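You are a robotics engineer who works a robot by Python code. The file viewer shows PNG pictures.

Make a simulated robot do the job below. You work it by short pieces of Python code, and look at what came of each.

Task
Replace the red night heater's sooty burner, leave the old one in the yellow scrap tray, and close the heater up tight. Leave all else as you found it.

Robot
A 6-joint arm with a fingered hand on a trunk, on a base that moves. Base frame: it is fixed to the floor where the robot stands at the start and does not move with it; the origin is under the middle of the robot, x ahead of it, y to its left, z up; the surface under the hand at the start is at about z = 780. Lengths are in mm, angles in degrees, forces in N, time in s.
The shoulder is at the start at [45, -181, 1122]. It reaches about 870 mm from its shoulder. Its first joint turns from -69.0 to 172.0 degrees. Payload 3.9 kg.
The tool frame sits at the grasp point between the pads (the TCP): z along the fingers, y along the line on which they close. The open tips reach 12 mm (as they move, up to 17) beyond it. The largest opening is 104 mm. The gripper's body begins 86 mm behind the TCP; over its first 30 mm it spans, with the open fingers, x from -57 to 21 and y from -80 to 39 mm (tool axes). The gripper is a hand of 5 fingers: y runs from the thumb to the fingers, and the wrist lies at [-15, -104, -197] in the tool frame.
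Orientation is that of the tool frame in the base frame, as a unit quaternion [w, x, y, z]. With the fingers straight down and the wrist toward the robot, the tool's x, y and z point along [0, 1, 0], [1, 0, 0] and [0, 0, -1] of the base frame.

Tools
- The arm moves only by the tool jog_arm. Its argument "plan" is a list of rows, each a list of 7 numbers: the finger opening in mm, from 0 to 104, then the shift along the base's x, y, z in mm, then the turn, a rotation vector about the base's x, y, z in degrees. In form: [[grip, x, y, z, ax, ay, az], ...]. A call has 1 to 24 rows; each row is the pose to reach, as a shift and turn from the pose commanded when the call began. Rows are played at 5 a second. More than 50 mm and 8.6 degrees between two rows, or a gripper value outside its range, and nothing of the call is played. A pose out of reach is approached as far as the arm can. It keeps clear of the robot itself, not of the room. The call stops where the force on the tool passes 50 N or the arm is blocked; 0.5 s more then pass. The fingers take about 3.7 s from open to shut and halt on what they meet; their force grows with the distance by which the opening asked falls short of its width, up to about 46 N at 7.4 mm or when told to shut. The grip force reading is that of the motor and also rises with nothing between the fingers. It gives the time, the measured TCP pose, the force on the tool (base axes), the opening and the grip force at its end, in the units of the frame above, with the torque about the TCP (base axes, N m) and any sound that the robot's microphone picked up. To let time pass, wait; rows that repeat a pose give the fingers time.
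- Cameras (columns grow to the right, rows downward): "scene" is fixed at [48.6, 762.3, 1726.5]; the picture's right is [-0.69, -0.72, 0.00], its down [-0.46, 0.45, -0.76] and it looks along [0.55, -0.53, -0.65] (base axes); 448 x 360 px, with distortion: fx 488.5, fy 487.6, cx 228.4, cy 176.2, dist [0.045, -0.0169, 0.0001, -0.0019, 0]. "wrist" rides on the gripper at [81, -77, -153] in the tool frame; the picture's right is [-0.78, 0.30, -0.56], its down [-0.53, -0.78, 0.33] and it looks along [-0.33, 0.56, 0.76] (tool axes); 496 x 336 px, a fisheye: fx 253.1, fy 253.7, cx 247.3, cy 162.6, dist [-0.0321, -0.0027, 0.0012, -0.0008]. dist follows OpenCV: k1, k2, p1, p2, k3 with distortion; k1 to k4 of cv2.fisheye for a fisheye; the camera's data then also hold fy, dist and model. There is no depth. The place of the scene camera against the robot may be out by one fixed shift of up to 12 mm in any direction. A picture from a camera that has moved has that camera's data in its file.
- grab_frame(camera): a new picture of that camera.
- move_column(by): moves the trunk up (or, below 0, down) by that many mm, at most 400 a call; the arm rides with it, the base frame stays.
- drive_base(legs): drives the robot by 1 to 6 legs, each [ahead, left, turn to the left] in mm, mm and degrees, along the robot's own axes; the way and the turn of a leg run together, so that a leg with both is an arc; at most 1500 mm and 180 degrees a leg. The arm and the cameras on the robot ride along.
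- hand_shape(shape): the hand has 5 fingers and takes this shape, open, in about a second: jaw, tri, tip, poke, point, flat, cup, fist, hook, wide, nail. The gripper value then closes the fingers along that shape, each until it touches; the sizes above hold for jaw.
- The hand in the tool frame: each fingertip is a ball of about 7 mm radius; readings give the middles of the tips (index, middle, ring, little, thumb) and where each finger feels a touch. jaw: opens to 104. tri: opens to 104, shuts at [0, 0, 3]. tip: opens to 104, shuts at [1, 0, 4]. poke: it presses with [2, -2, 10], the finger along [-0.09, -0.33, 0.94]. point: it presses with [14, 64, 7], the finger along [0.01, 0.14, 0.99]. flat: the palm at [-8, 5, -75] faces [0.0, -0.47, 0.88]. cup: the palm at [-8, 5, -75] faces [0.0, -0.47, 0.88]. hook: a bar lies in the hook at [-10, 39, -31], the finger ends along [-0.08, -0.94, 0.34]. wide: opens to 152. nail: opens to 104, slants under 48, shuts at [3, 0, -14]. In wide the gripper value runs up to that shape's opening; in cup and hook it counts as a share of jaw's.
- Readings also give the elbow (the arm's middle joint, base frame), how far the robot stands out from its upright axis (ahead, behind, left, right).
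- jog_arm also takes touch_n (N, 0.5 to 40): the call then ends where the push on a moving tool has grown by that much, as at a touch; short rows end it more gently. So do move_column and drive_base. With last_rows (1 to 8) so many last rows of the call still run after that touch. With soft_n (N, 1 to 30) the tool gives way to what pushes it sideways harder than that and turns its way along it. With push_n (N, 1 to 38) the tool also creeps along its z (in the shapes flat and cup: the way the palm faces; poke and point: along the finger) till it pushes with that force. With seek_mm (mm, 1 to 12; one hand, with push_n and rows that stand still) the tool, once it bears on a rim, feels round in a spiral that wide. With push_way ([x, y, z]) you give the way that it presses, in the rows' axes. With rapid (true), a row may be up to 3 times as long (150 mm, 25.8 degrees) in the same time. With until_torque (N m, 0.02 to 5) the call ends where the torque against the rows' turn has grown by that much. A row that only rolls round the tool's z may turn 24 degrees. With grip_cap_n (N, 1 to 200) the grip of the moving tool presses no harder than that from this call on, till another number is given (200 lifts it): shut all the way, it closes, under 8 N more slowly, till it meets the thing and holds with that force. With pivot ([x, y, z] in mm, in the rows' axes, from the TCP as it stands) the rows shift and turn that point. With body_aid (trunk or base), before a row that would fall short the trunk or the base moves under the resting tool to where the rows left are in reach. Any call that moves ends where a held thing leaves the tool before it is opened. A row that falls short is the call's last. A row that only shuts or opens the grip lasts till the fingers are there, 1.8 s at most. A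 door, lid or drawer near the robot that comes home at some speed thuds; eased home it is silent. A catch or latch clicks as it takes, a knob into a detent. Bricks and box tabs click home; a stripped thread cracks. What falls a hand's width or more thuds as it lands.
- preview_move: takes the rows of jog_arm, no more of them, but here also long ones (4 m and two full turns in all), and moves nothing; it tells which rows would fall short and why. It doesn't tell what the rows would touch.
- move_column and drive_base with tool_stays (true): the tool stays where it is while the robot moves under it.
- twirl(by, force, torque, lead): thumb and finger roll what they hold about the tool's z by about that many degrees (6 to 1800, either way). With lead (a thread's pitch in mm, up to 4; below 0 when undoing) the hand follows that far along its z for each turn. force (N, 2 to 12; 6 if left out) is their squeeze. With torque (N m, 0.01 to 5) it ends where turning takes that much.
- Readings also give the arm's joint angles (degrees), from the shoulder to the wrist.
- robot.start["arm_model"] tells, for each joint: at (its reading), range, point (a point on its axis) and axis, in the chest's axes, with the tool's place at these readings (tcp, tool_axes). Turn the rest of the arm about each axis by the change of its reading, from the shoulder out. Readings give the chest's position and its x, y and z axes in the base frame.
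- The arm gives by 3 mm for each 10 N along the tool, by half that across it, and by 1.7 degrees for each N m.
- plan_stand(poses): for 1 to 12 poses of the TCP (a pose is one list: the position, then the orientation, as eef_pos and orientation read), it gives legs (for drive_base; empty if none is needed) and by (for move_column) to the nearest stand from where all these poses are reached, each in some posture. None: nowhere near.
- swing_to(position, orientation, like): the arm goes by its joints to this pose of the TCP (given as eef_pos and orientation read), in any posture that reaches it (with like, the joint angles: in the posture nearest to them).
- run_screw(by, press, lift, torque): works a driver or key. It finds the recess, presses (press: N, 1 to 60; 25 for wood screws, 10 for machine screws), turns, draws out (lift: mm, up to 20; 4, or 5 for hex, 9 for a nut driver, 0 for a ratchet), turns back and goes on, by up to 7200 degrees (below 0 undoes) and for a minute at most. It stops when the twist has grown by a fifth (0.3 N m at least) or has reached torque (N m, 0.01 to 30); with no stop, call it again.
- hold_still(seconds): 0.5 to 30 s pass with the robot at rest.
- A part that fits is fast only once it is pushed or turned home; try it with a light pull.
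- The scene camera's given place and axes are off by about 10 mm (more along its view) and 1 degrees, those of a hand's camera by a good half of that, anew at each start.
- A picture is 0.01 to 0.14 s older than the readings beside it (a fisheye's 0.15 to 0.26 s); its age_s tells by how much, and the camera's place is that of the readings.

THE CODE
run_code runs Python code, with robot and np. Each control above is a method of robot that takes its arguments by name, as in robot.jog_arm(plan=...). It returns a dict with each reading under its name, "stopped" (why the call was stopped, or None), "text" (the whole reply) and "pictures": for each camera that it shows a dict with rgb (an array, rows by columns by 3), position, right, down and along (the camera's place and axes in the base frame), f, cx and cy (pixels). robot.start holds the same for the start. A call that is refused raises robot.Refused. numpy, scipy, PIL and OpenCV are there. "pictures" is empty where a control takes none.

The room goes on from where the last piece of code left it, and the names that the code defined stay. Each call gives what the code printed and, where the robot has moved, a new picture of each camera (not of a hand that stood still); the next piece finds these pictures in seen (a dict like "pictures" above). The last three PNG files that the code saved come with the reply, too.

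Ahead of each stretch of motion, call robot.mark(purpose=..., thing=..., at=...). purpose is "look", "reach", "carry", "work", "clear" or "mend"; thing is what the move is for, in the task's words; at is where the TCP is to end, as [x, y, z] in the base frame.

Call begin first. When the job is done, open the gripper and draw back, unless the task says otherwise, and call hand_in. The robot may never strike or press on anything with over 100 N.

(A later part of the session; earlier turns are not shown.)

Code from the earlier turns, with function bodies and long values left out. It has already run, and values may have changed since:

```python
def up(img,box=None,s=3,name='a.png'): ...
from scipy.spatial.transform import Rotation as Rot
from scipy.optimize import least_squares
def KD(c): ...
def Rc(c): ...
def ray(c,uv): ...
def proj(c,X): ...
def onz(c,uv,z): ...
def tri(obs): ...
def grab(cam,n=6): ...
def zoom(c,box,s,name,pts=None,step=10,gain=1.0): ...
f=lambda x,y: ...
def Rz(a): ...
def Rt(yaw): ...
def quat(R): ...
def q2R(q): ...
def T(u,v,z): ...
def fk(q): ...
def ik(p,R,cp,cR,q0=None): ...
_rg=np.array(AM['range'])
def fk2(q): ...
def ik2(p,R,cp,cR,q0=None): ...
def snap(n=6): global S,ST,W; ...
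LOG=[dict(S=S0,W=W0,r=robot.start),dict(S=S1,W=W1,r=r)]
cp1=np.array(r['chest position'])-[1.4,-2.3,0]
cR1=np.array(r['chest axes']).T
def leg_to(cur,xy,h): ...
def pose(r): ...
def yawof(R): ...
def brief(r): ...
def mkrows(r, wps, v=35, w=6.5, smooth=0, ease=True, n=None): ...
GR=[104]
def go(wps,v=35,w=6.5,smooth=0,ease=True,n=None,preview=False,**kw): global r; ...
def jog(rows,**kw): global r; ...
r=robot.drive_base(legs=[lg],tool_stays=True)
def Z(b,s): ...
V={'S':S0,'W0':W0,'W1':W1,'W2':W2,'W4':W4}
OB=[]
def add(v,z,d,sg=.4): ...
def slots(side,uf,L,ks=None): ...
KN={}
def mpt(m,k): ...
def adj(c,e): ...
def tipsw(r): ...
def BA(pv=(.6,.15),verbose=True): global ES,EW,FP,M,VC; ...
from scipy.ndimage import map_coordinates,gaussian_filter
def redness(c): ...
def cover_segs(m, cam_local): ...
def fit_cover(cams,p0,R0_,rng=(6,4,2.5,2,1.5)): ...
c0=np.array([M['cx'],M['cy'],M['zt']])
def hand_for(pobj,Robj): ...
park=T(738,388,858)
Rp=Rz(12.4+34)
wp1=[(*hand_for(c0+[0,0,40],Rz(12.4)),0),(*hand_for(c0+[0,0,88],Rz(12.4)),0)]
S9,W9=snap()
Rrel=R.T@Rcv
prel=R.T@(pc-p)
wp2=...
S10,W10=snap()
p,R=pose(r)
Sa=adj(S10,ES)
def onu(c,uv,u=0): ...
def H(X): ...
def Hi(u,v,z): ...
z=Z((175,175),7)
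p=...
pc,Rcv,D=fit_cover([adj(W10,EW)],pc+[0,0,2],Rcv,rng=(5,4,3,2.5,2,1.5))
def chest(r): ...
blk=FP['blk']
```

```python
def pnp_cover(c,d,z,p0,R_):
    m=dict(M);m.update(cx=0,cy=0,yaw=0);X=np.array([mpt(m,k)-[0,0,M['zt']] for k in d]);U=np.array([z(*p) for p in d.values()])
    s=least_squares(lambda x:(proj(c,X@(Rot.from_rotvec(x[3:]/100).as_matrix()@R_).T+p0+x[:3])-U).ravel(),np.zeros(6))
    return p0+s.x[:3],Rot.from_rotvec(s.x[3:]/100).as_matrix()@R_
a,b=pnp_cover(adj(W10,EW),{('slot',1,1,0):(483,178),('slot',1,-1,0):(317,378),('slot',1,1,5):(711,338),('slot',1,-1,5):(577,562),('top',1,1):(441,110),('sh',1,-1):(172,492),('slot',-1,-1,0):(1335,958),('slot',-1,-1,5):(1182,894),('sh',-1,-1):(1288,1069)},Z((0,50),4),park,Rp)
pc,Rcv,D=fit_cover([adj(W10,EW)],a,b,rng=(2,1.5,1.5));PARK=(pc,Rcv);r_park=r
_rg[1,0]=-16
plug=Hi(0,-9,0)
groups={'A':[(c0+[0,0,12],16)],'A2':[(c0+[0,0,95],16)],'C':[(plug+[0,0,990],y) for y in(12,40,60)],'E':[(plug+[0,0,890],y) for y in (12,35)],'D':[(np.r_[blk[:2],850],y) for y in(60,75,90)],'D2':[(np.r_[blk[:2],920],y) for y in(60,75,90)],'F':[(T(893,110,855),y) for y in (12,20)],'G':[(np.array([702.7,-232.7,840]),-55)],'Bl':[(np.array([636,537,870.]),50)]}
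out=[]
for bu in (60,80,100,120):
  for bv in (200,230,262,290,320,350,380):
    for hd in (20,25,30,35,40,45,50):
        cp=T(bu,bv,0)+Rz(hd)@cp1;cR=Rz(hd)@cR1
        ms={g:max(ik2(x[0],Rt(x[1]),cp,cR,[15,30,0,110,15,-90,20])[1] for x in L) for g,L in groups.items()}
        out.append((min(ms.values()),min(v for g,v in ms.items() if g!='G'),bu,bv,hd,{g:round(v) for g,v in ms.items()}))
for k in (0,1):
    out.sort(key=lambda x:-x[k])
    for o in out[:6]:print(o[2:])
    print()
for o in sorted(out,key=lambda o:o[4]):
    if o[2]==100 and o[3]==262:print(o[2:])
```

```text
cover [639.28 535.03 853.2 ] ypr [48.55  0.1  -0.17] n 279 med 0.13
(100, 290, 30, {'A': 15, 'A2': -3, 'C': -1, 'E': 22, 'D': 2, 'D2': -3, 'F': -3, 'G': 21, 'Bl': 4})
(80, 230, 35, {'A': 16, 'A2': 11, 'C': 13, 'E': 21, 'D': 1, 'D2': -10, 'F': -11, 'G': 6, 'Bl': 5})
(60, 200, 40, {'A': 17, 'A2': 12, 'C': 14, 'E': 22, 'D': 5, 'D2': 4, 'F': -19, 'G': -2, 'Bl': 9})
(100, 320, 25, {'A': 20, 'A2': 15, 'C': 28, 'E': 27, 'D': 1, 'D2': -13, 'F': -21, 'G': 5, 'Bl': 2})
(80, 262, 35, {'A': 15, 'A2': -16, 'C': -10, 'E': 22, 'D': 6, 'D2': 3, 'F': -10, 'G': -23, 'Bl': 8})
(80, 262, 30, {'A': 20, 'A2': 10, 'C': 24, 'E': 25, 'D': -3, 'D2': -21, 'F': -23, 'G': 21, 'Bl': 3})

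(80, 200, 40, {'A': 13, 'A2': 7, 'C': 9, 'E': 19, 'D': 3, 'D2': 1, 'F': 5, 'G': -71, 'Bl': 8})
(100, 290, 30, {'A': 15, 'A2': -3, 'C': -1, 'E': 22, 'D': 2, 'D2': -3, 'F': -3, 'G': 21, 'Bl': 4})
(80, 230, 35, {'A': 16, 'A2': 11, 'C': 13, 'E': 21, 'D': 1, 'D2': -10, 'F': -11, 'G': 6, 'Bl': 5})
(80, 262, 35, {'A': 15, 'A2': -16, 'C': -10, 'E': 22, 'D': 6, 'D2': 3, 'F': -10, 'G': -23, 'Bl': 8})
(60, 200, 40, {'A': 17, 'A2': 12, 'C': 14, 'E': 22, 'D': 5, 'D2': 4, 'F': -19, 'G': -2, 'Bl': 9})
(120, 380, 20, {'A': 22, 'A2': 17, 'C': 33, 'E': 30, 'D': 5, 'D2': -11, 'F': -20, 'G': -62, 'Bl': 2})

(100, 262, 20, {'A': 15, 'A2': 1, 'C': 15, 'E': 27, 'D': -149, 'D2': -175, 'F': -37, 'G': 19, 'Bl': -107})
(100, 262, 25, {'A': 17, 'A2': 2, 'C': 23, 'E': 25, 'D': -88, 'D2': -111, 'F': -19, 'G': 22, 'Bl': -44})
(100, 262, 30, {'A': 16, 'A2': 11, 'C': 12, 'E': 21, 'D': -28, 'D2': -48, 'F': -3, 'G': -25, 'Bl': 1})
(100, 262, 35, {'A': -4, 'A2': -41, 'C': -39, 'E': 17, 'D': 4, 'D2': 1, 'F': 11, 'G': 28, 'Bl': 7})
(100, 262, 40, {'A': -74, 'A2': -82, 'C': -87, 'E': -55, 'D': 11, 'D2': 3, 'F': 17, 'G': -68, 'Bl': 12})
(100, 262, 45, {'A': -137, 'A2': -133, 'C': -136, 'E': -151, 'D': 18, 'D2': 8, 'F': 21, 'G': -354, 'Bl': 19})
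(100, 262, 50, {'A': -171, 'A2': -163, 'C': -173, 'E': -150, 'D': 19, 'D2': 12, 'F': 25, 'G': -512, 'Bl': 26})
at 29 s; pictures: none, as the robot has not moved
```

```python
cp,cR=chest(r);qc=np.array(r['joint angles'])
for j2 in (-10,-12,-14,-16):
    wps=[]
    for q in ([35,-5,0,85,0,-85,-20],[20,-5,0,108,5,-100,-35],[16,j2,0,108,5,-100,-40]):
        a,b,_,_=fk2(np.array(q,float));U,_,Vt=np.linalg.svd(cR@b);wps.append((cR@a+cp,U@Vt,0))
    print(j2,robot.preview_move(plan=mkrows(r,wps,v=40,w=10))['text'].split('\n')[0][:130])
def mg(p,y,cp,cR):
    return max(ik2(np.array(p,float),Rt(y),cp,cR,q0)[1] for q0 in ([15,30,0,110,15,-90,20],[0,60,0,70,40,-60,40]))
groups['G']=[(np.array([702.7,-232.7,840]),y) for y in(-55,-70)];groups['G2']=[(np.array([690,-200,940]),y) for y in(-55,-70)];groups['F']=[(T(885,112,850),y) for y in (18,)]
out=[]
for bu in (60,70,80,90,100):
  for bv in (190,210,230,250,270,290):
    for hd in (31,33,35,37,39,41):
        cp=T(bu,bv,0)+Rz(hd)@cp1;cR=Rz(hd)@cR1
        ms={g:max(mg(x[0],x[1],cp,cR) for x in L) for g,L in groups.items()}
        out.append((min(ms.values()),min(v for g,v in ms.items() if g!='F'),bu,bv,hd,{g:round(v) for g,v in ms.items()}))
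for k in (0,1):
    out.sort(key=lambda x:-x[k])
    for o in out[:6]:print(o[2:])
    print()
```

```text
-10 would fall short: row 10 (row 10: the arm would meet the robot's body; short by 7.0 mm and 1.0 degrees; another posture of the arm
-12 would fall short: row 9, 10 (row 9: the arm would meet the robot's body; short by 3.0 mm and 0.0 degrees; another posture of the a
-14 would fall short: row 10, 11 (row 10: the arm would meet the robot's body; short by 21.0 mm and 3.0 degrees; another posture of th
-16 would fall short: row 9, 10, 11 (row 9: the arm would meet the robot's body; short by 12.0 mm and 1.0 degrees; another posture of 
(90, 290, 31, {'A': 17, 'A2': -4, 'C': -3, 'E': 26, 'D': 5, 'D2': 0, 'F': -6, 'G': 19, 'Bl': 6, 'G2': 32})
(90, 270, 31, {'A': 17, 'A2': 12, 'C': 13, 'E': 23, 'D': 1, 'D2': -8, 'F': -5, 'G': 23, 'Bl': 4, 'G2': 32})
(90, 270, 33, {'A': 15, 'A2': -5, 'C': -3, 'E': 23, 'D': 4, 'D2': 2, 'F': 4, 'G': 24, 'Bl': 6, 'G2': -8})
(80, 270, 33, {'A': 17, 'A2': 12, 'C': 13, 'E': 26, 'D': 5, 'D2': 2, 'F': -10, 'G': 22, 'Bl': 7, 'G2': 32})
(80, 250, 33, {'A': 17, 'A2': 13, 'C': 14, 'E': 23, 'D': 2, 'D2': -3, 'F': -10, 'G': 25, 'Bl': 5, 'G2': 35})
(70, 250, 35, {'A': 18, 'A2': 13, 'C': 14, 'E': 26, 'D': 5, 'D2': 4, 'F': -14, 'G': 24, 'Bl': 8, 'G2': -4})

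(60, 250, 35, {'A': 20, 'A2': 15, 'C': 17, 'E': 26, 'D': 7, 'D2': 5, 'F': -23, 'G': 22, 'Bl': 8, 'G2': 32})
(60, 270, 33, {'A': 22, 'A2': 17, 'C': 18, 'E': 28, 'D': 7, 'D2': 4, 'F': -27, 'G': 16, 'Bl': 8, 'G2': 27})
(70, 270, 33, {'A': 19, 'A2': 14, 'C': 16, 'E': 26, 'D': 6, 'D2': 3, 'F': -19, 'G': 19, 'Bl': 8, 'G2': 30})
(60, 290, 31, {'A': 23, 'A2': 19, 'C': 30, 'E': 30, 'D': 8, 'D2': 3, 'F': -33, 'G': 6, 'Bl': 8, 'G2': 27})
(60, 270, 31, {'A': 23, 'A2': 17, 'C': 29, 'E': 29, 'D': 5, 'D2': 3, 'F': -32, 'G': 14, 'Bl': 6, 'G2': 30})
(60, 250, 33, {'A': 22, 'A2': 15, 'C': 26, 'E': 27, 'D': 4, 'D2': 3, 'F': -27, 'G': 20, 'Bl': 6, 'G2': 27})
at 29 s; pictures: scene, wrist
```

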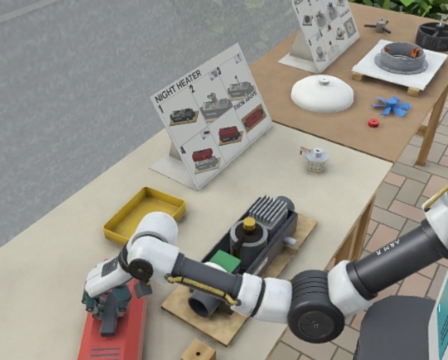

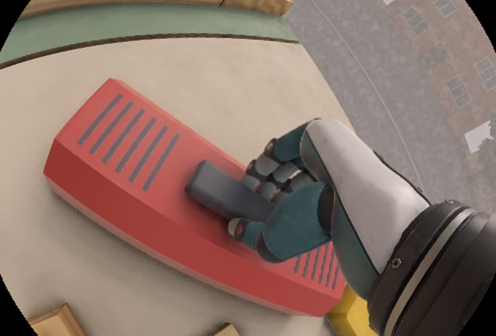

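```python
_rg[1,0]=-23
p,R=pose(r)
robot.mark(purpose='clear',thing="red night heater's cover",at=(p+[0,0,55]).tolist())
jog([[42,0,0,0,0,0,0],[44,0,0,4,0,0,0],[46,0,0,14,0,0,0],[50,0,0,32,0,0,0],[55,3,-8,55,0,0,0]])
robot.mark(purpose='reach',thing="glow plug in the sooty burner",at=(plug+[0,0,912]).tolist())
r=robot.hand_shape(shape='tri');GR[0]=104;brief(r);print(r['fingertips'])
S11,W11=snap();LOG.append(dict(S=S11,W=W11,r=r))
PARK=fit_cover([adj(W11,EW)],PARK[0],PARK[1],rng=(4,3,2,1.5,1.5))[:2]
wp=[(np.array([650,400,975.]),Rt(38),80),(np.array([620,250,975.]),Rt(22),60),(plug+[0,0,950],Rt(15),46)]
go(wp,v=38,smooth=1,preview=True)
```

```text
t 31.0 p [637.8 525.8 922.5] yaw 49.8 z [-0.008, 0.035, -0.999] F [0.0, 0.8, -0.9] T [-0.02, -0.02, 0.04] w 53.5 gf 0.1 q [43, -15, 0, 77, -1, -81, -14] ["joints allow a turn about the tool's z of: [0.0, -70.0]"]
t 31.9 p [637.7 526.2 922.4] yaw 50.0 z [-0.011, 0.034, -0.999] F [-0.6, 0.7, 0.3] T [0.01, 0.01, -0.03] w 103.4 gf 0.1 q [43, -15, 0, 77, -1, -81, -14] []
[[9.0, 57.1, 3.2], [-9.2, 59.2, 3.3], [-25.2, -7.9, -50.7], [-36.9, -8.4, -57.2], [-0.5, -59.6, 1.6]]
cover [640.62 537.16 852.87] ypr [48.36 -0.08  0.02] n 264 med 0.1
12 every row is in reach
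fingertips at the last pose, as now bent (base frame): [[643.0, 206.0, 947.0], [649.0, 188.0, 946.0], [588.0, 156.0, 1000.0], [591.0, 144.0, 1006.0], [533.0, 166.0, 947.0]]
at 32 s; pictures: scene, wrist
```

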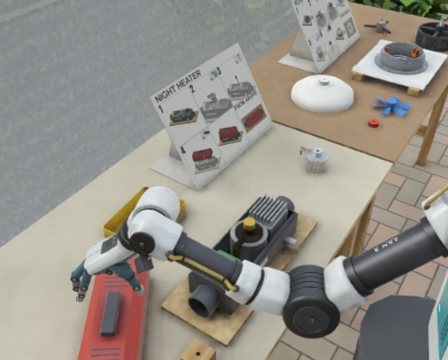

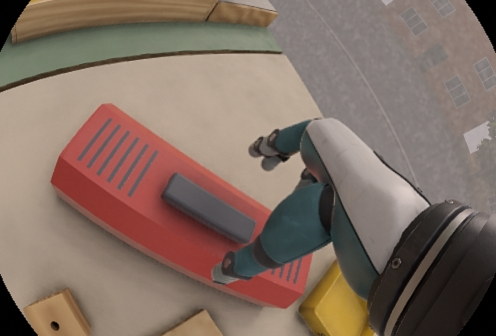

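```python
go(wp,v=38,smooth=1)
S12,W12=snap();LOG.append(dict(S=S12,W=W12,r=r));print(r['fingertips'])
zoom(W12,(0,70,360,336),4,'a.png')
zoom(W12,(140,160,270,290),9,'b.png',gain=1.5,pts=proj(adj(W12,EW),np.r_[[plug+[0,0,917]],tipsw(r)[[0,1,4]]]))
zoom(W11,(10,270,240,336),6,'c.png')
```

```text
t 35.7 p [591.6 185.1 949.6] yaw 15.1 z [0.007, 0.002, -1.0] F [-0.2, 0.5, -0.2] T [0.0, 0.01, 0.02] w 44.9 gf 0.1 q [6, 37, 0, 130, 22, -94, 34] ["joints allow a turn about the tool's z of: [60.0, -110.0]"]
[[8.7, 30.1, 3.8], [-9.4, 30.0, 4.0], [-24.9, -6.7, -54.5], [-36.2, -8.6, -62.2], [-0.3, -30.9, 2.9]]
at 36 s; pictures: scene, wrist, a.png, b.png, c.png
```

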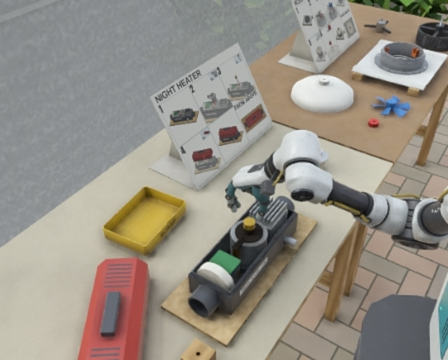

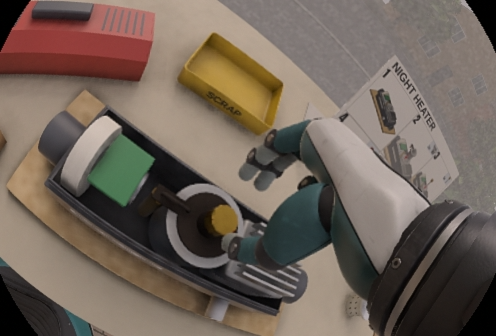

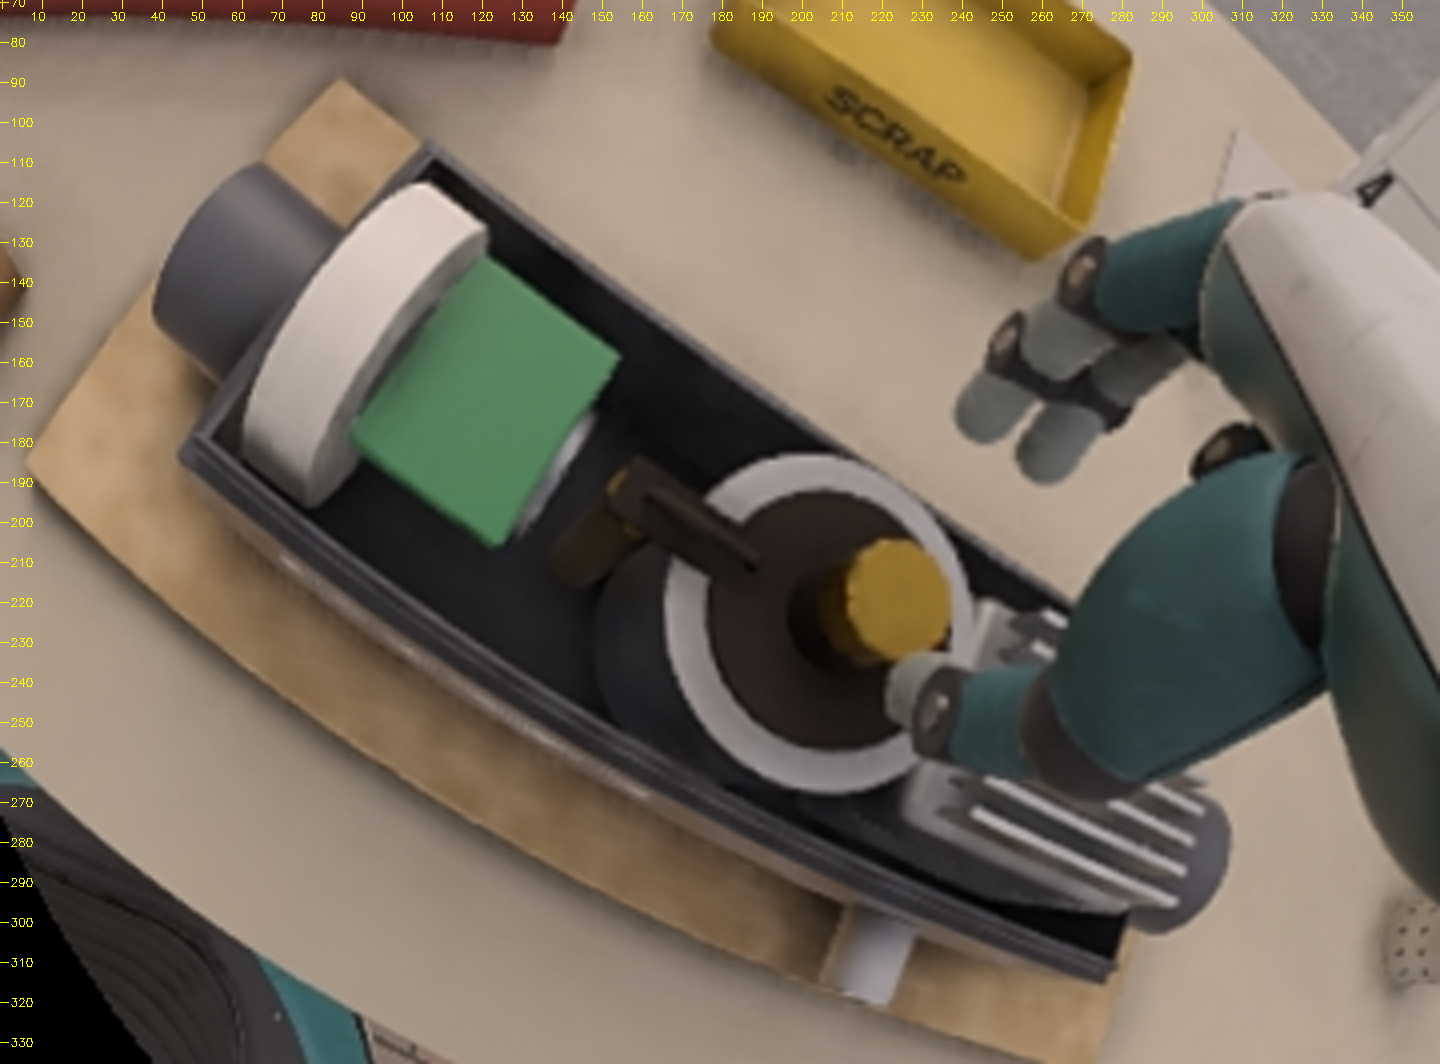

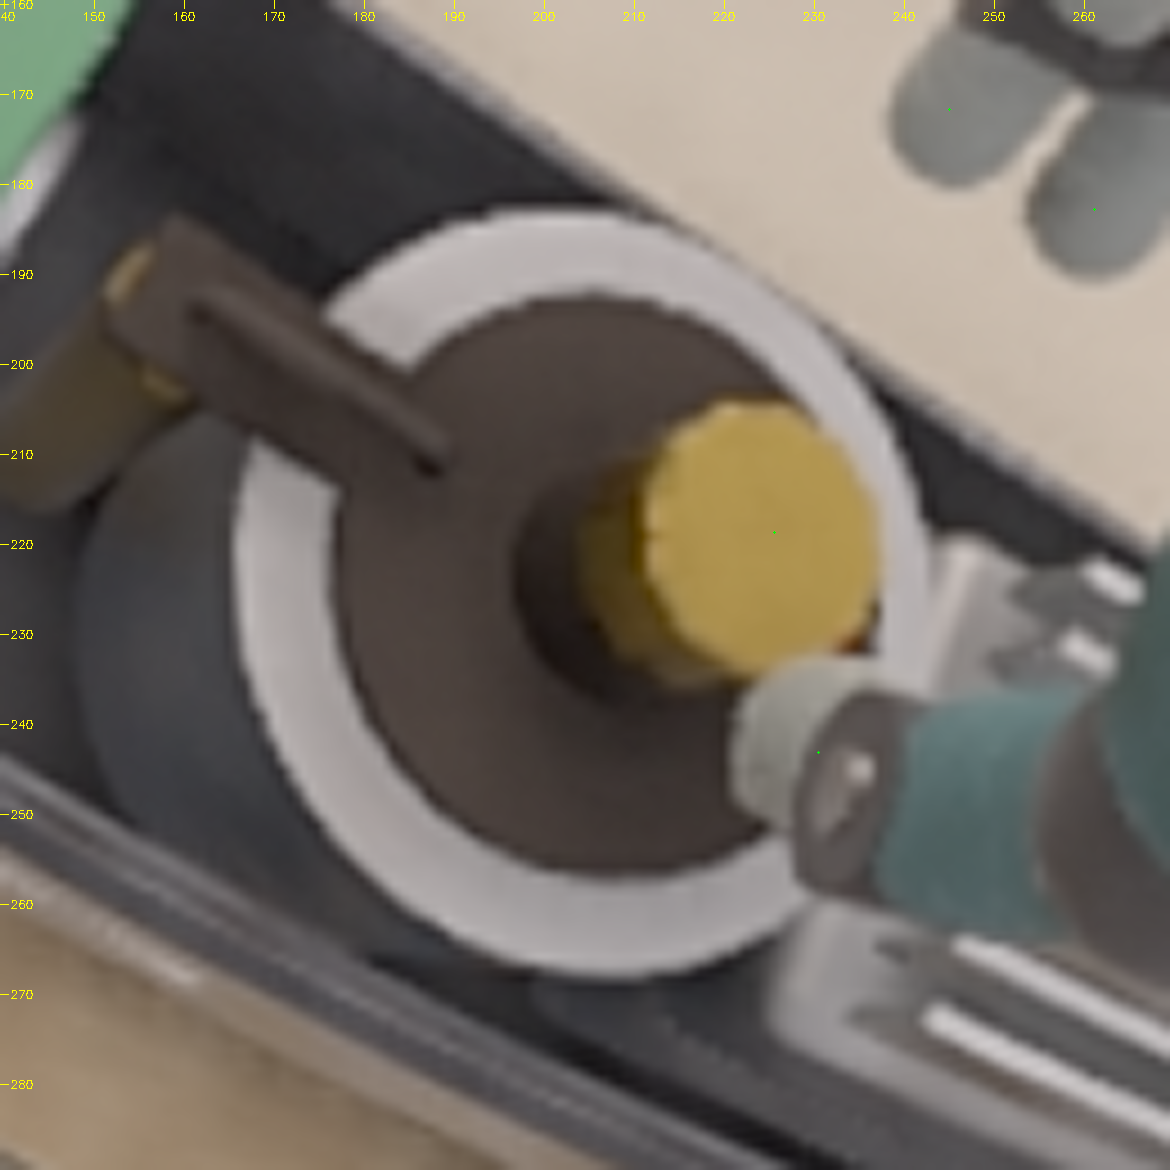

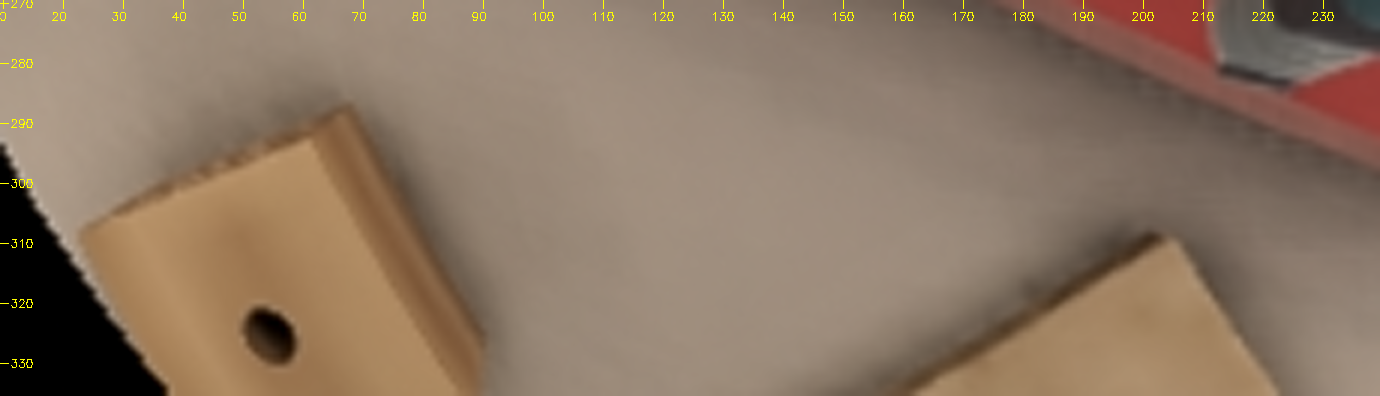

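```python
def gray(c): return gaussian_filter(c['rgb'].astype(float).mean(2),.4)
def yel(c):
    a=c['rgb'].astype(float);return gaussian_filter(a[...,0]*.7+a[...,1]*.7-a[...,2],.4)
def circ(C,rad,R=np.eye(3),n=60,a0=0,a1=360):
    a=np.radians(np.linspace(a0,a1,n,endpoint=False));return np.array(C)+rad*np.c_[np.cos(a),np.sin(a),0*a]@R.T
def edge_pts(c,im,C,rad,sign,rg,R=np.eye(3),thr=8,n=72,a0=0,a1=360):
    u=proj(c,circ(C,rad,R,n,a0,a1));t=proj(c,circ(C,rad,R,n,a0+1,a1+1))-u;o=proj(c,circ(C,rad+.5,R,n,a0,a1))-u
    nn=np.c_[-t[:,1],t[:,0]];nn/=np.linalg.norm(nn,axis=1)[:,None];nn*=np.sign((nn*o).sum(1))[:,None];ss=np.arange(-rg,rg+.01,.1);U=[]
    for j in range(n):
        q=u[j]+ss[:,None]*nn[j]
        g=(map_coordinates(im,(q-.7*nn[j])[:,::-1].T,order=1)-map_coordinates(im,(q+.7*nn[j])[:,::-1].T,order=1));g=sign*g if sign else abs(g);k=g.argmax()
        if g[k]>thr and 0<k<len(ss)-1:
            w=np.clip(g-.7*g[k],0,None)*(abs(ss-ss[k])<1.2);U.append(w@q/w.sum())
    return np.array(U)
def fit_circ(c,im,C,rad,sign,R=np.eye(3),rng=(4,2.5,1.5),fixr=False,thr=8,a0=0,a1=360):
    # in the plane through C; sign +1: inside brighter
    C=np.array(C,float)
    for rg in rng:
        U=edge_pts(c,im,C,rad,sign,rg,R,thr,a0=a0,a1=a1);d=ray(c,U);n=R[:,2]
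        X=((c['position']+d*(((C-c['position'])@n)/(d@n))[:,None])-C)@R
        s=least_squares(lambda x:np.hypot(X[:,0]-x[0],X[:,1]-x[1])-(rad if fixr else x[2]),[0,0,rad],loss='cauchy',f_scale=.3)
        C=C+R@[s.x[0],s.x[1],0];rad=s.x[2]
    return C,rad,U,np.median(abs(s.fun))
Wa=adj(W12,EW);Sa=adj(S12,ES);V['W12']=W12;V['W11']=W11
Us=[];Uw=[]
for n,imf,zz,rad,sg in [('plug',yel,917,13,1),('fl',gray,880,31,-1),('ch',gray,877,42,1)]:
    a=fit_circ(Wa,imf(W12),plug+[0,0,zz],rad,sg);b=fit_circ(Sa,imf(S12),plug+[0,0,zz],rad,sg,rng=(2,1.5,1))
    print(n,a[0],a[1],a[3],b[0],b[1],b[3]);Uw+=list(a[2]);Us+=list(b[2])
    OB.append(('W12',n,proj(Wa,a[0]),.3));OB.append(('S',n,proj(Sa,b[0]),.3))
z=Z((0,70),4)
add('W12',z,{('bd',1,1):(341,76),('bd',1,-1):(24,463),'pcb1':(623,356),'pcb2':(497,550)})
p,R=pose(r)
for i,q in enumerate([(957,122),(1092,216)]):
    KN['tip12%d'%i]=p+R@np.array(r['fingertips'][i]);add('W12',Z((140,160),9),{'tip12%d'%i:q},1.5)
add('W11',Z((10,270),6),{'blk':(269,336),('bd',1,1):(1174,236)})
add('S',Z((175,175),7),{'pcb1':(312,520),'pcb2':(464,601)})
OB[:]=[o for o in OB if o[1]!='blkb']
BA()
for n in('plug','fl','ch','pcb1','pcb2'):print(n,Rz(-M['yaw'])@(FP[n]-[M['cx'],M['cy'],0]))
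zoom(W12,(140,160,270,290),8,'a.png',pts=Uw);zoom(S12,(220,205,275,265),16,'b.png',pts=Us,gain=1.5)
```

```text
plug [587.9  182.07 917.  ] 13.22706991013173 0.159347410299282 [588.2  182.93 917.  ] 14.041169089094046 0.299762500016298
fl [589.16 180.8  880.  ] 34.206897046279984 0.3076172988490029 [588.62 181.08 880.  ] 34.49630700224565 0.3262758069345786
ch [589.34 180.54 877.  ] 44.17935568552153 0.14994575908575314 [589.82 180.15 877.  ] 44.60257404017015 0.3696970478695505
rms 0.7064711044729531 EW [ 1.28 -1.5  -8.89 -0.3   0.31 -0.08] [0.71 0.66 0.97 0.11 0.1  0.1 ] ES [-7.96 11.91 -9.96  0.4   0.16  0.07]
W0 [-0.1   0.23  0.17 -0.09  0.06 -0.03]
W1 [ 0.07 -0.19 -1.01  0.05  0.08  0.01]
W2 [-0.39 -0.61 -0.7   0.12 -0.06  0.02]
W4 [ 0.72 -0.2   1.35  0.06  0.15  0.04]
W5 [ 0.06  0.73  0.55 -0.16  0.    0.06]
W12 [ 0.09 -0.26 -0.05  0.07 -0.03 -0.12]
W11 [-0.36  0.32 -0.28 -0.09 -0.18  0.01]
{'cx': (587.2, 0.8), 'cy': (190.8, 0.6), 'yaw': (12.4, 0.1), 'zt': (928.5, 0.7), 'L': (154.7, 0.3), 'wt': (35.8, 0.2), 'wb': (57.7, 0.2), 'zs': (904.3, 0.8), 'zl': (850.3, 1.1), 'ws': (28.0, 0.1), 's0': (135.5, 0.3), 'ds': (12.1, 0.0), 'hl': (48.7, 0.4), 'hw': (12.4, 0.4), 'hz': (945.4, 1.2), 'bl': (220.3, 0.5), 'bw': (89.9, 0.3), 'bz': (788.9, 1.0)}
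{'blk': [456.2, 460.7, 838.4], 'blkc': [485.7, 441.5, 838.2], 'blkd': [437.2, 431.0, 838.2], 'cardL': [1019.7, 128.9, 1043.9], 'cardR': [1097.2, -284.4, 1044.0], 'ch': [588.9, 181.6, 878.3], 'fl': [589.4, 181.2, 879.3], 'nb': [702.0, -232.7, 845.0], 'pcb1': [601.5, 265.7, 874.3], 'pcb2': [542.7, 253.4, 873.3], 'plug': [588.8, 182.2, 915.4]}
  big W1 ('top', -1, 1) [-1.    0.71]
  big W5 tip50 [0.02 1.48]
plug [ -0.2   -8.71 915.44]
fl [  0.15  -9.79 879.3 ]
ch [ -0.33  -9.37 878.26]
pcb1 [ 30.01  70.1  874.31]
pcb2 [-30.05  70.65 873.33]
at 36 s; pictures: a.png, b.png
```

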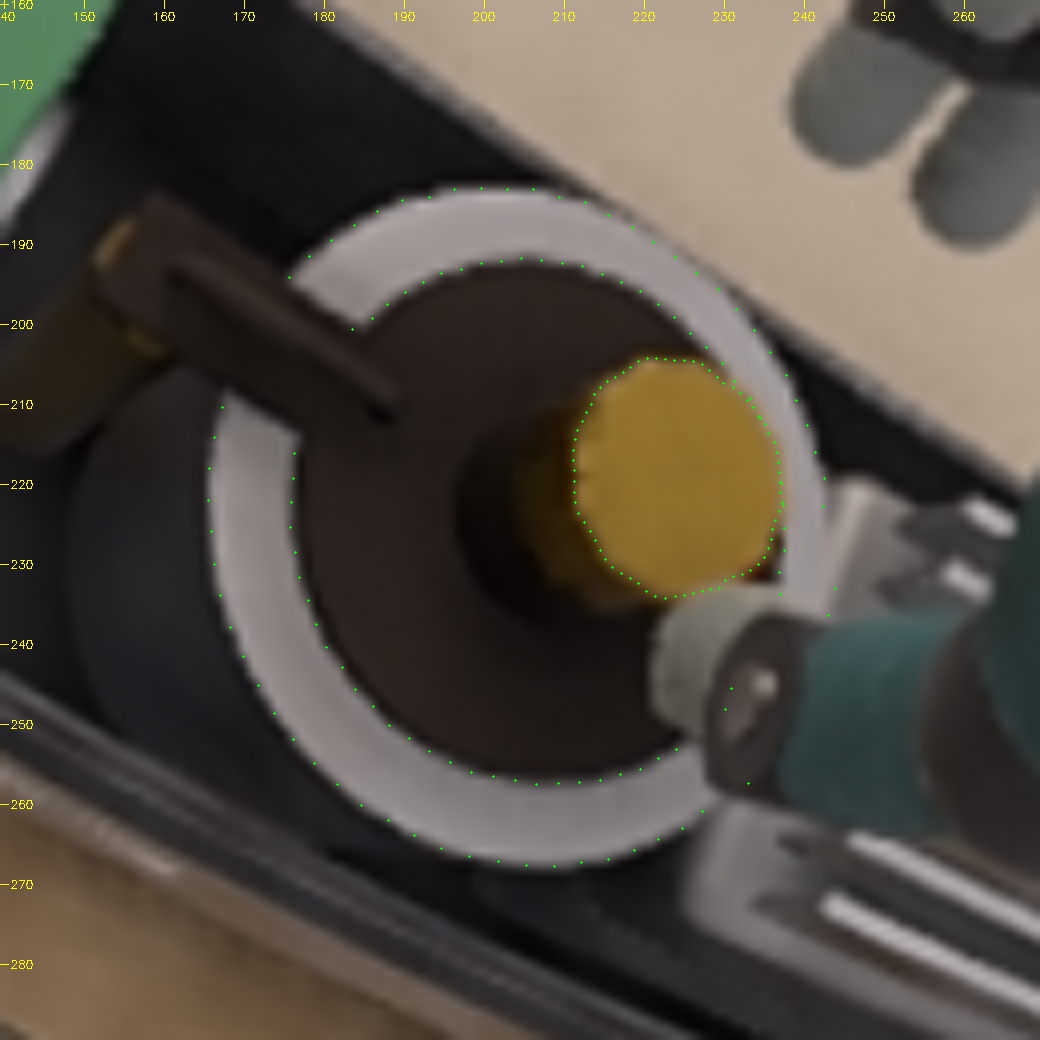

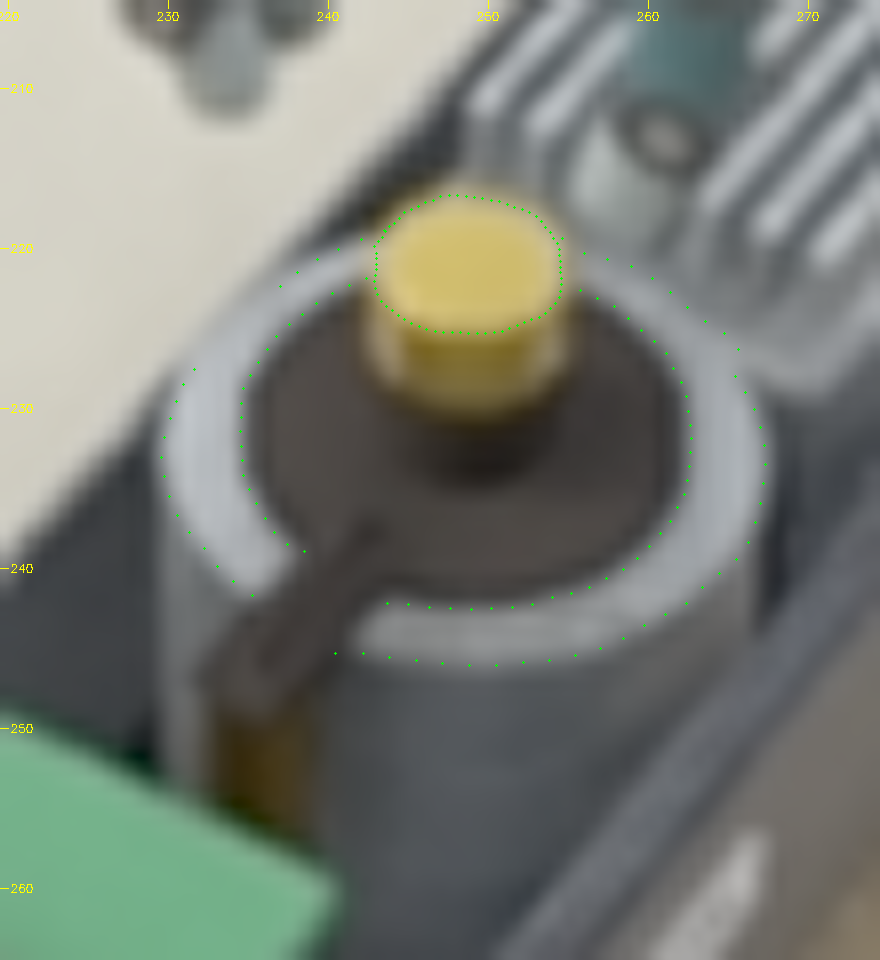

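```python
c0=np.array([M['cx'],M['cy'],M['zt']]);AX=np.array([589.1,181.6,0])
tg=AX+[0,0,911.5]-Rt(15)[:,1]*1.0
go([(tg+[0,0,15],Rt(15),42),(tg,Rt(15),38)],n=6,smooth=.2)
S13,W13=snap();LOG.append(dict(S=S13,W=W13,r=r))
p,R=pose(r);a=fit_circ(adj(W13,EW),yel(W13),AX+[0,0,916],13,1);print(a[0],a[1],'in tool',R.T@(a[0]-p))
```

```text
t 37.3 p [585.  176.3 910. ] yaw 15.1 z [-0.001, -0.004, -1.0] F [-0.1, -0.3, -0.1] T [-0.02, -0.03, 0.02] w 39.2 gf 0.2 q [0, 36, 0, 127, 20, -87, 33] ["joints allow a turn about the tool's z of: [70.0, -110.0]"]
[587.16 181.65 916.  ] 13.646005513224075 in tool [ 4.57  3.46 -6.03]
at 37 s; pictures: scene, wrist
```

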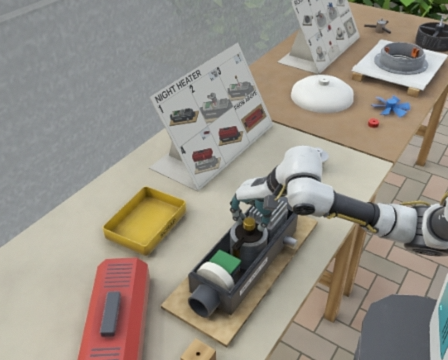

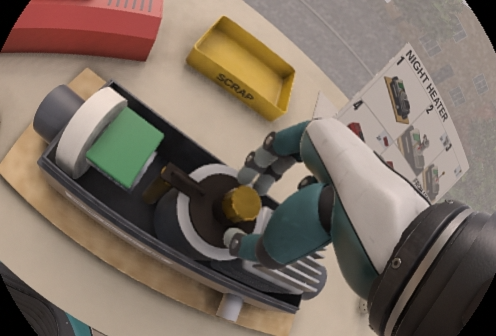

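```python
offs=[];rots=[]
for l in LOG:
    p,R=pose(l['r']);c=adj(l['W'],np.zeros(6));offs.append(R.T@(c['position']-p));rots.append(R.T@Rc(c).T)
CO=np.mean(offs,0);CR=Rot.from_matrix(rots).mean().as_matrix();print(CO,np.std(offs,0))
def cam_from(c,p,R):
    d=dict(c);d['position']=p+R@CO;d['right'],d['down'],d['along']=(R@CR).T;return d
def tcp_from(c):
    R=Rc(adj(c,np.zeros(6))).T@CR.T;return c['position']-R@CO,R
def best(l):
    a,A=pose(l['r']);b,B=tcp_from(l['W']);return (a+b)/2,Rot.from_matrix([A,B]).mean().as_matrix()
for l in LOG: print(pose(l['r'])[0],tcp_from(l['W'])[0])
for nm,fn in [('cam',lambda l:l['W']),('tcp',lambda l:cam_from(l['W'],*pose(l['r'])))]:
    print(nm)
    for l in LOG[2:8]: fit_cover([adj(fn(l),EW)],c0,Rz(12.4),rng=(2.5,2,1.5,1.2))
for imf,zz,rad,sg in [(gray,878.3,44.1,1),(gray,879.3,34.2,-1)]:
    a=fit_circ(adj(W13,EW),imf(W13),AX+[0,0,zz],rad,sg);print(a[0],a[1])
zoom(W13,(180,150,290,265),9,'a.png',pts=proj(adj(W13,EW),np.r_[circ(AX+[0,0,916],13),tipsw(r)[[0,1,4]]]),gain=1.4)
```

```text
[  81.84  -76.7  -153.15] [0.74 0.94 0.66]
[ 589.7 -162.   951.8] [ 588.48 -162.48  952.41]
[ 589.  -162.4 1060. ] [ 588.53 -163.07 1059.84]
[ 597.   192.4 1061.5] [ 597.81  192.09 1060.95]
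[ 586.3  190.6 1013.1] [ 585.88  191.02 1013.23]
[ 585.1  180.9 1013.9] [ 584.1  181.7 1014. ]
[591.3 193.  952.8] [591.62 194.54 952.81]
[590.5 192.1 940.9] [591.79 192.09 941.69]
[584.3 191.1 941. ] [583.32 191.37 940.17]
[585.  191.5 940.3] [584.3  192.17 940.48]
[586.  192.3 965.2] [586.43 193.   965.13]
[ 582.2  188.6 1029.1] [ 582.73  188.56 1030.35]
[635.8 536.7 866.4] [636.12 534.46 866.06]
[637.7 526.2 922.4] [639.5  526.62 921.12]
[591.6 185.1 949.6] [590.96 184.29 949.46]
[585.  176.3 910. ] [586.27 177.58 910.2 ]
cam
cover [587.21 189.57 928.05] ypr [12.27 -0.03  0.01] n 313 med 0.15
cover [585.47 193.03 928.5 ] ypr [12.24 -2.5  -0.97] n 256 med 0.23
cover [585.   191.6  929.17] ypr [12.36  0.02  0.19] n 265 med 0.11
cover [587.65 192.01 929.21] ypr [12.34  0.15  0.09] n 276 med 0.14
cover [588.18 190.3  929.24] ypr [12.28  0.16  0.07] n 277 med 0.14
cover [586.33 191.14 928.19] ypr [12.48  0.21  0.09] n 271 med 0.13
tcp
cover [586.7  189.96 928.57] ypr [12.3  -0.16  0.02] n 313 med 0.15
cover [585.78 192.6  928.4 ] ypr [12.1  -2.44 -0.94] n 257 med 0.23
cover [586.19 190.59 929.04] ypr [12.32 -0.07  0.02] n 265 med 0.11
cover [587.34 190.48 929.2 ] ypr [12.36  0.11  0.13] n 276 med 0.14
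cover [586.89 190.3  928.45] ypr [12.34  0.16  0.04] n 277 med 0.15
cover [587.32 190.89 929.02] ypr [12.36  0.14  0.18] n 271 med 0.13
[587.8  181.41 878.3 ] 43.8348109517414
[588.32 180.92 879.3 ] 34.42628513377146
at 37 s; pictures: a.png
```

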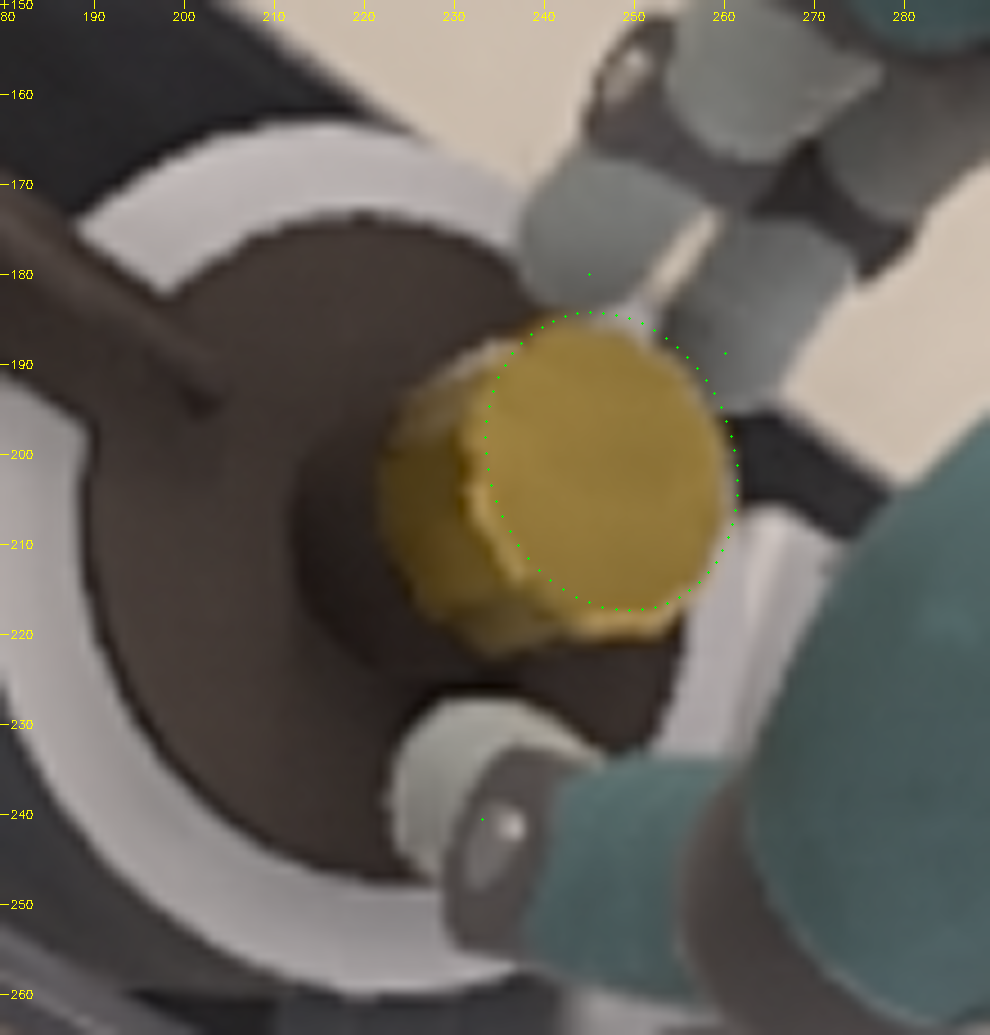

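```python
print(ST['taken'],ST['text'])
jog([[35,.5,3.5,1.2,0,0,0],[34,.5,3.5,1.2,0,0,0],[0,.5,3.5,1.2,0,0,0]],grip_cap_n=30);print(r['fingertips'])
S14,W14=snap();LOG.append(dict(S=S14,W=W14,r=r));r_plug=r
robot.mark(purpose='work',thing="glow plug in the sooty burner",at=(AX+[0,0,985]).tolist())
jog([[0,0,0,k,0,0,0] for k in (1.5,3,5,7,9,12,15)],touch_n=22);print(r['fingertips'])
S15,W15=snap();LOG.append(dict(S=S15,W=W15,r=r))
zoom(W14,(180,150,290,265),8,'a.png',gain=1.4);zoom(W15,(180,150,290,265),8,'b.png',gain=1.4);zoom(S15,(220,195,280,265),12,'c.png',gain=1.4)
```

```text
taken
t 39.2 p [586.  182.6 911.6] yaw 15.1 z [-0.001, -0.004, -1.0] F [-2.3, -0.1, 0.1] T [0.01, 0.02, 0.02] w 20.1 gf 29.9 q [1, 34, 0, 127, 19, -89, 32] ['mean force: [-1.86, -0.03, 0.11]', 'touch: [[6.4, 12.1, 2.8], [-8.7, 11.5, 2.1], -, -, [0.2, -11.9, 1.4]]', "joints allow a turn about the tool's z of: [70.0, -110.0]"]
[[8.5, 14.8, 3.0], [-10.2, 15.7, 2.4], [-25.0, -7.3, -62.0], [-35.7, -6.8, -67.7], [0.0, -16.7, 2.0]]
t 41.3 p [585.6 180.1 913.8] yaw 15.3 z [-0.007, -0.002, -1.0] F [-1.3, 2.6, -4.5] T [0.03, 0.02, 0.04] w 17.9 gf 30.0 q [1, 35, 0, 128, 20, -89, 33] ['touch: [[7.1, 12.3, 3.3], [-8.5, 12.9, 2.3], -, -, [2.1, -10.8, 2.6]]', "joints allow a turn about the tool's z of: [70.0, -110.0]", "stopped in row 7: the force on the tool changed by as much as was asked; the commanded pose now lies on the row's line, as far along as the tool got"]
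[[9.4, 16.4, 4.9], [-10.7, 16.4, 2.4], [-25.0, -3.7, -65.8], [-37.3, -5.2, -70.0], [1.1, -16.1, 2.1]]
at 41 s; pictures: scene, wrist, a.png, b.png, c.png
```

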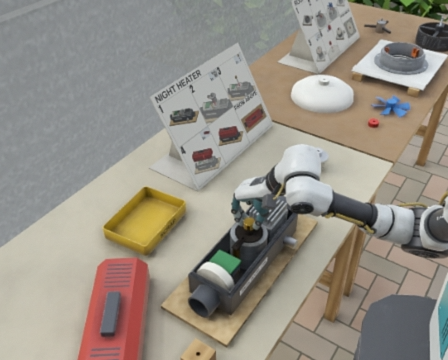

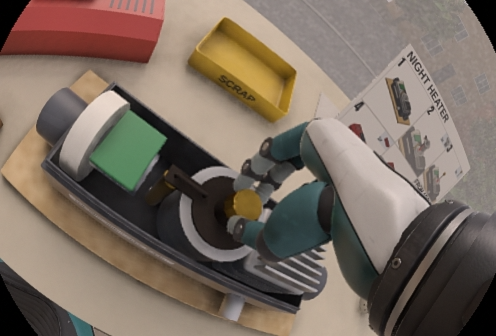

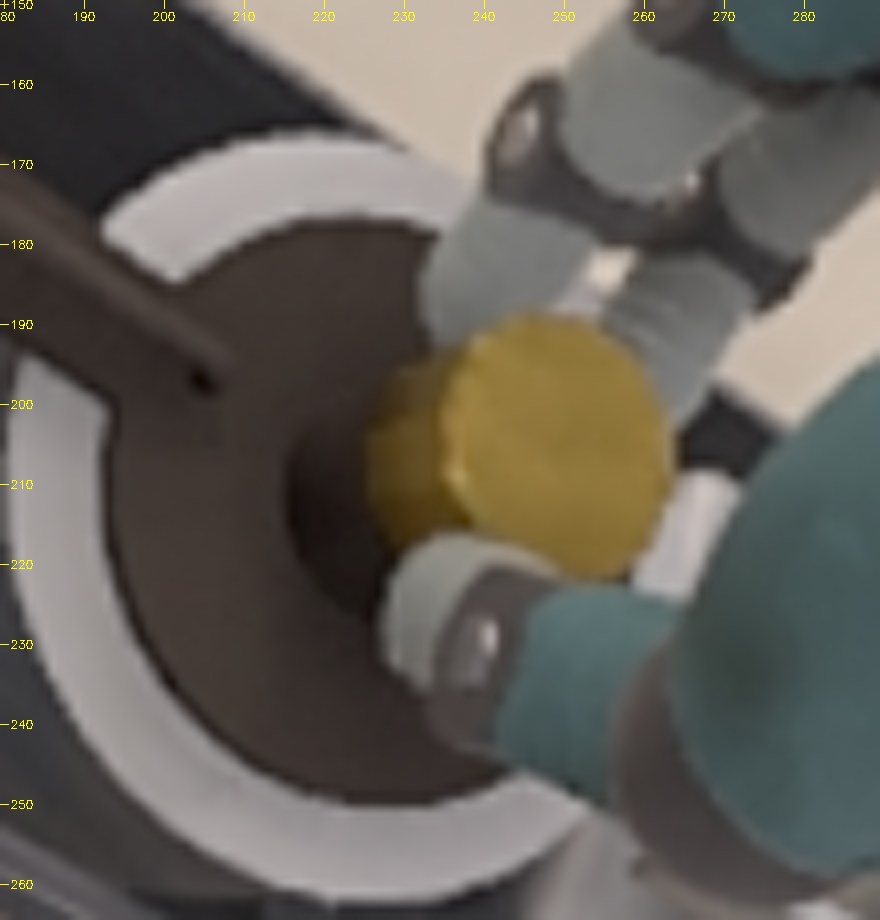

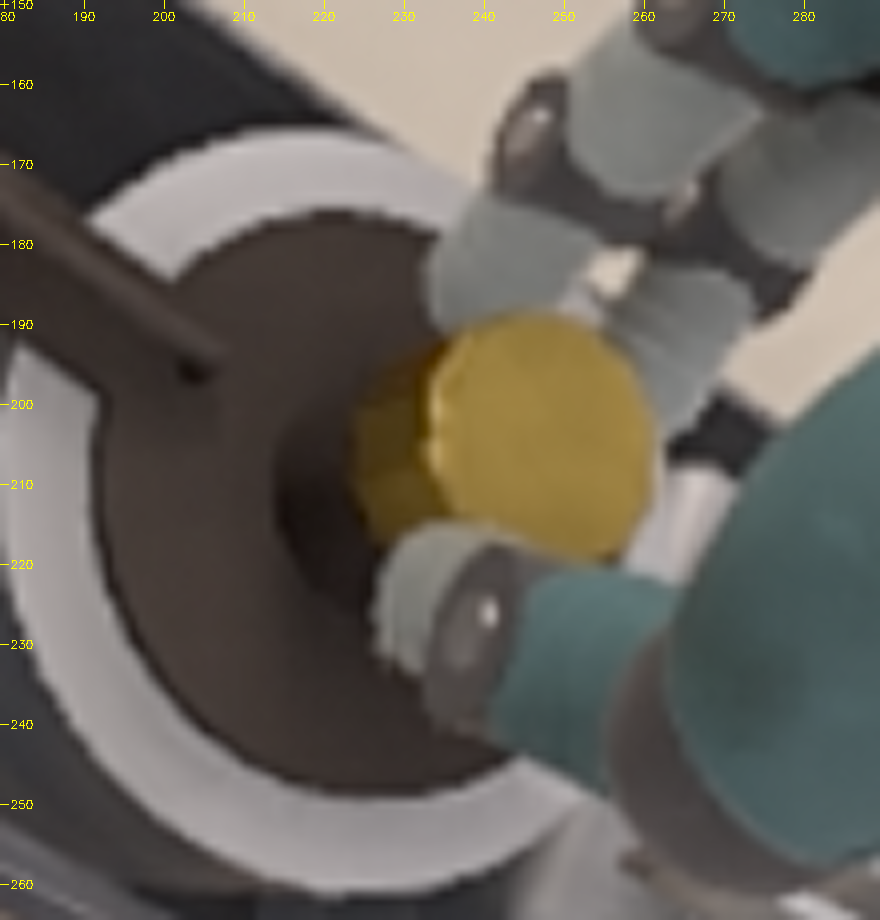

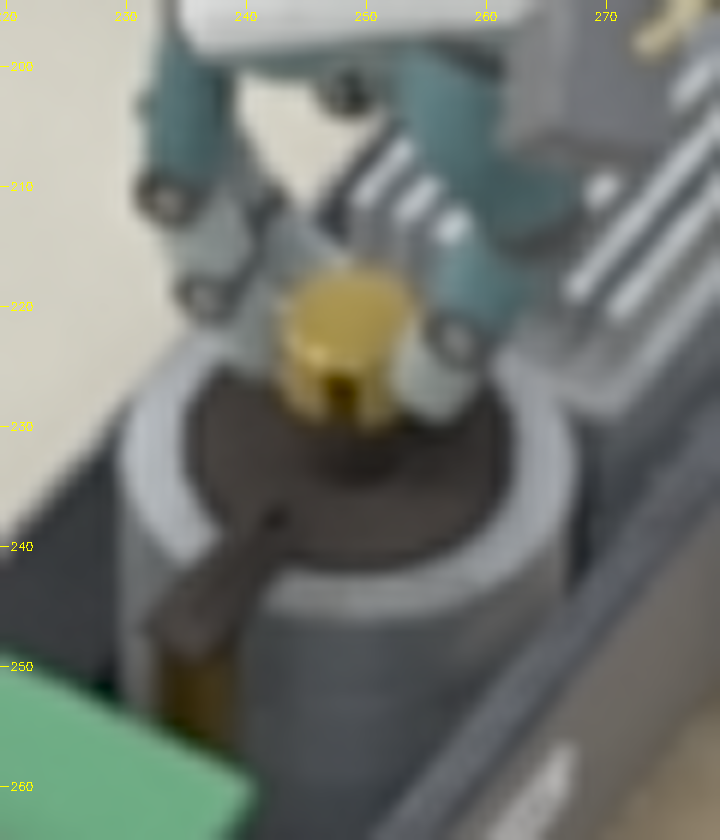

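```python
robot.mark(purpose='work',thing="glow plug in the sooty burner",at=[587,180,913])
jog([[0,0,.8*min(1,k/20),0,0,0,k] for k in (4,10,17,24,31,38,45)],until_torque=0.5,pivot=[1.6,.6,0],grip_cap_n=40);print(r['fingertips'])
S16,W16=snap();LOG.append(dict(S=S16,W=W16,r=r))
zoom(W16,(180,150,290,265),8,'b.png',gain=1.4);zoom(S16,(220,195,280,265),12,'c.png',gain=1.4)
```

```text
t 43.1 p [591.  174.7 914.2] yaw 60.0 z [0.009, -0.006, -1.0] F [7.6, -12.0, 3.1] T [0.04, 0.03, -0.03] w 15.3 gf 40.0 q [-4, 64, 0, 121, 65, -61, -3] ['touch: [[6.6, 17.3, 4.1], [-7.5, 5.9, 2.6], -, -, [0.0, -9.0, 1.1]]', "joints allow a turn about the tool's z of: [110.0, -60.0]"]
[[7.1, 22.2, 3.8], [-11.6, 7.9, -0.7], [-25.0, -3.7, -65.8], [-37.3, -5.2, -70.0], [-1.4, -12.7, 1.7]]
at 43 s; pictures: scene, wrist, b.png, c.png
```

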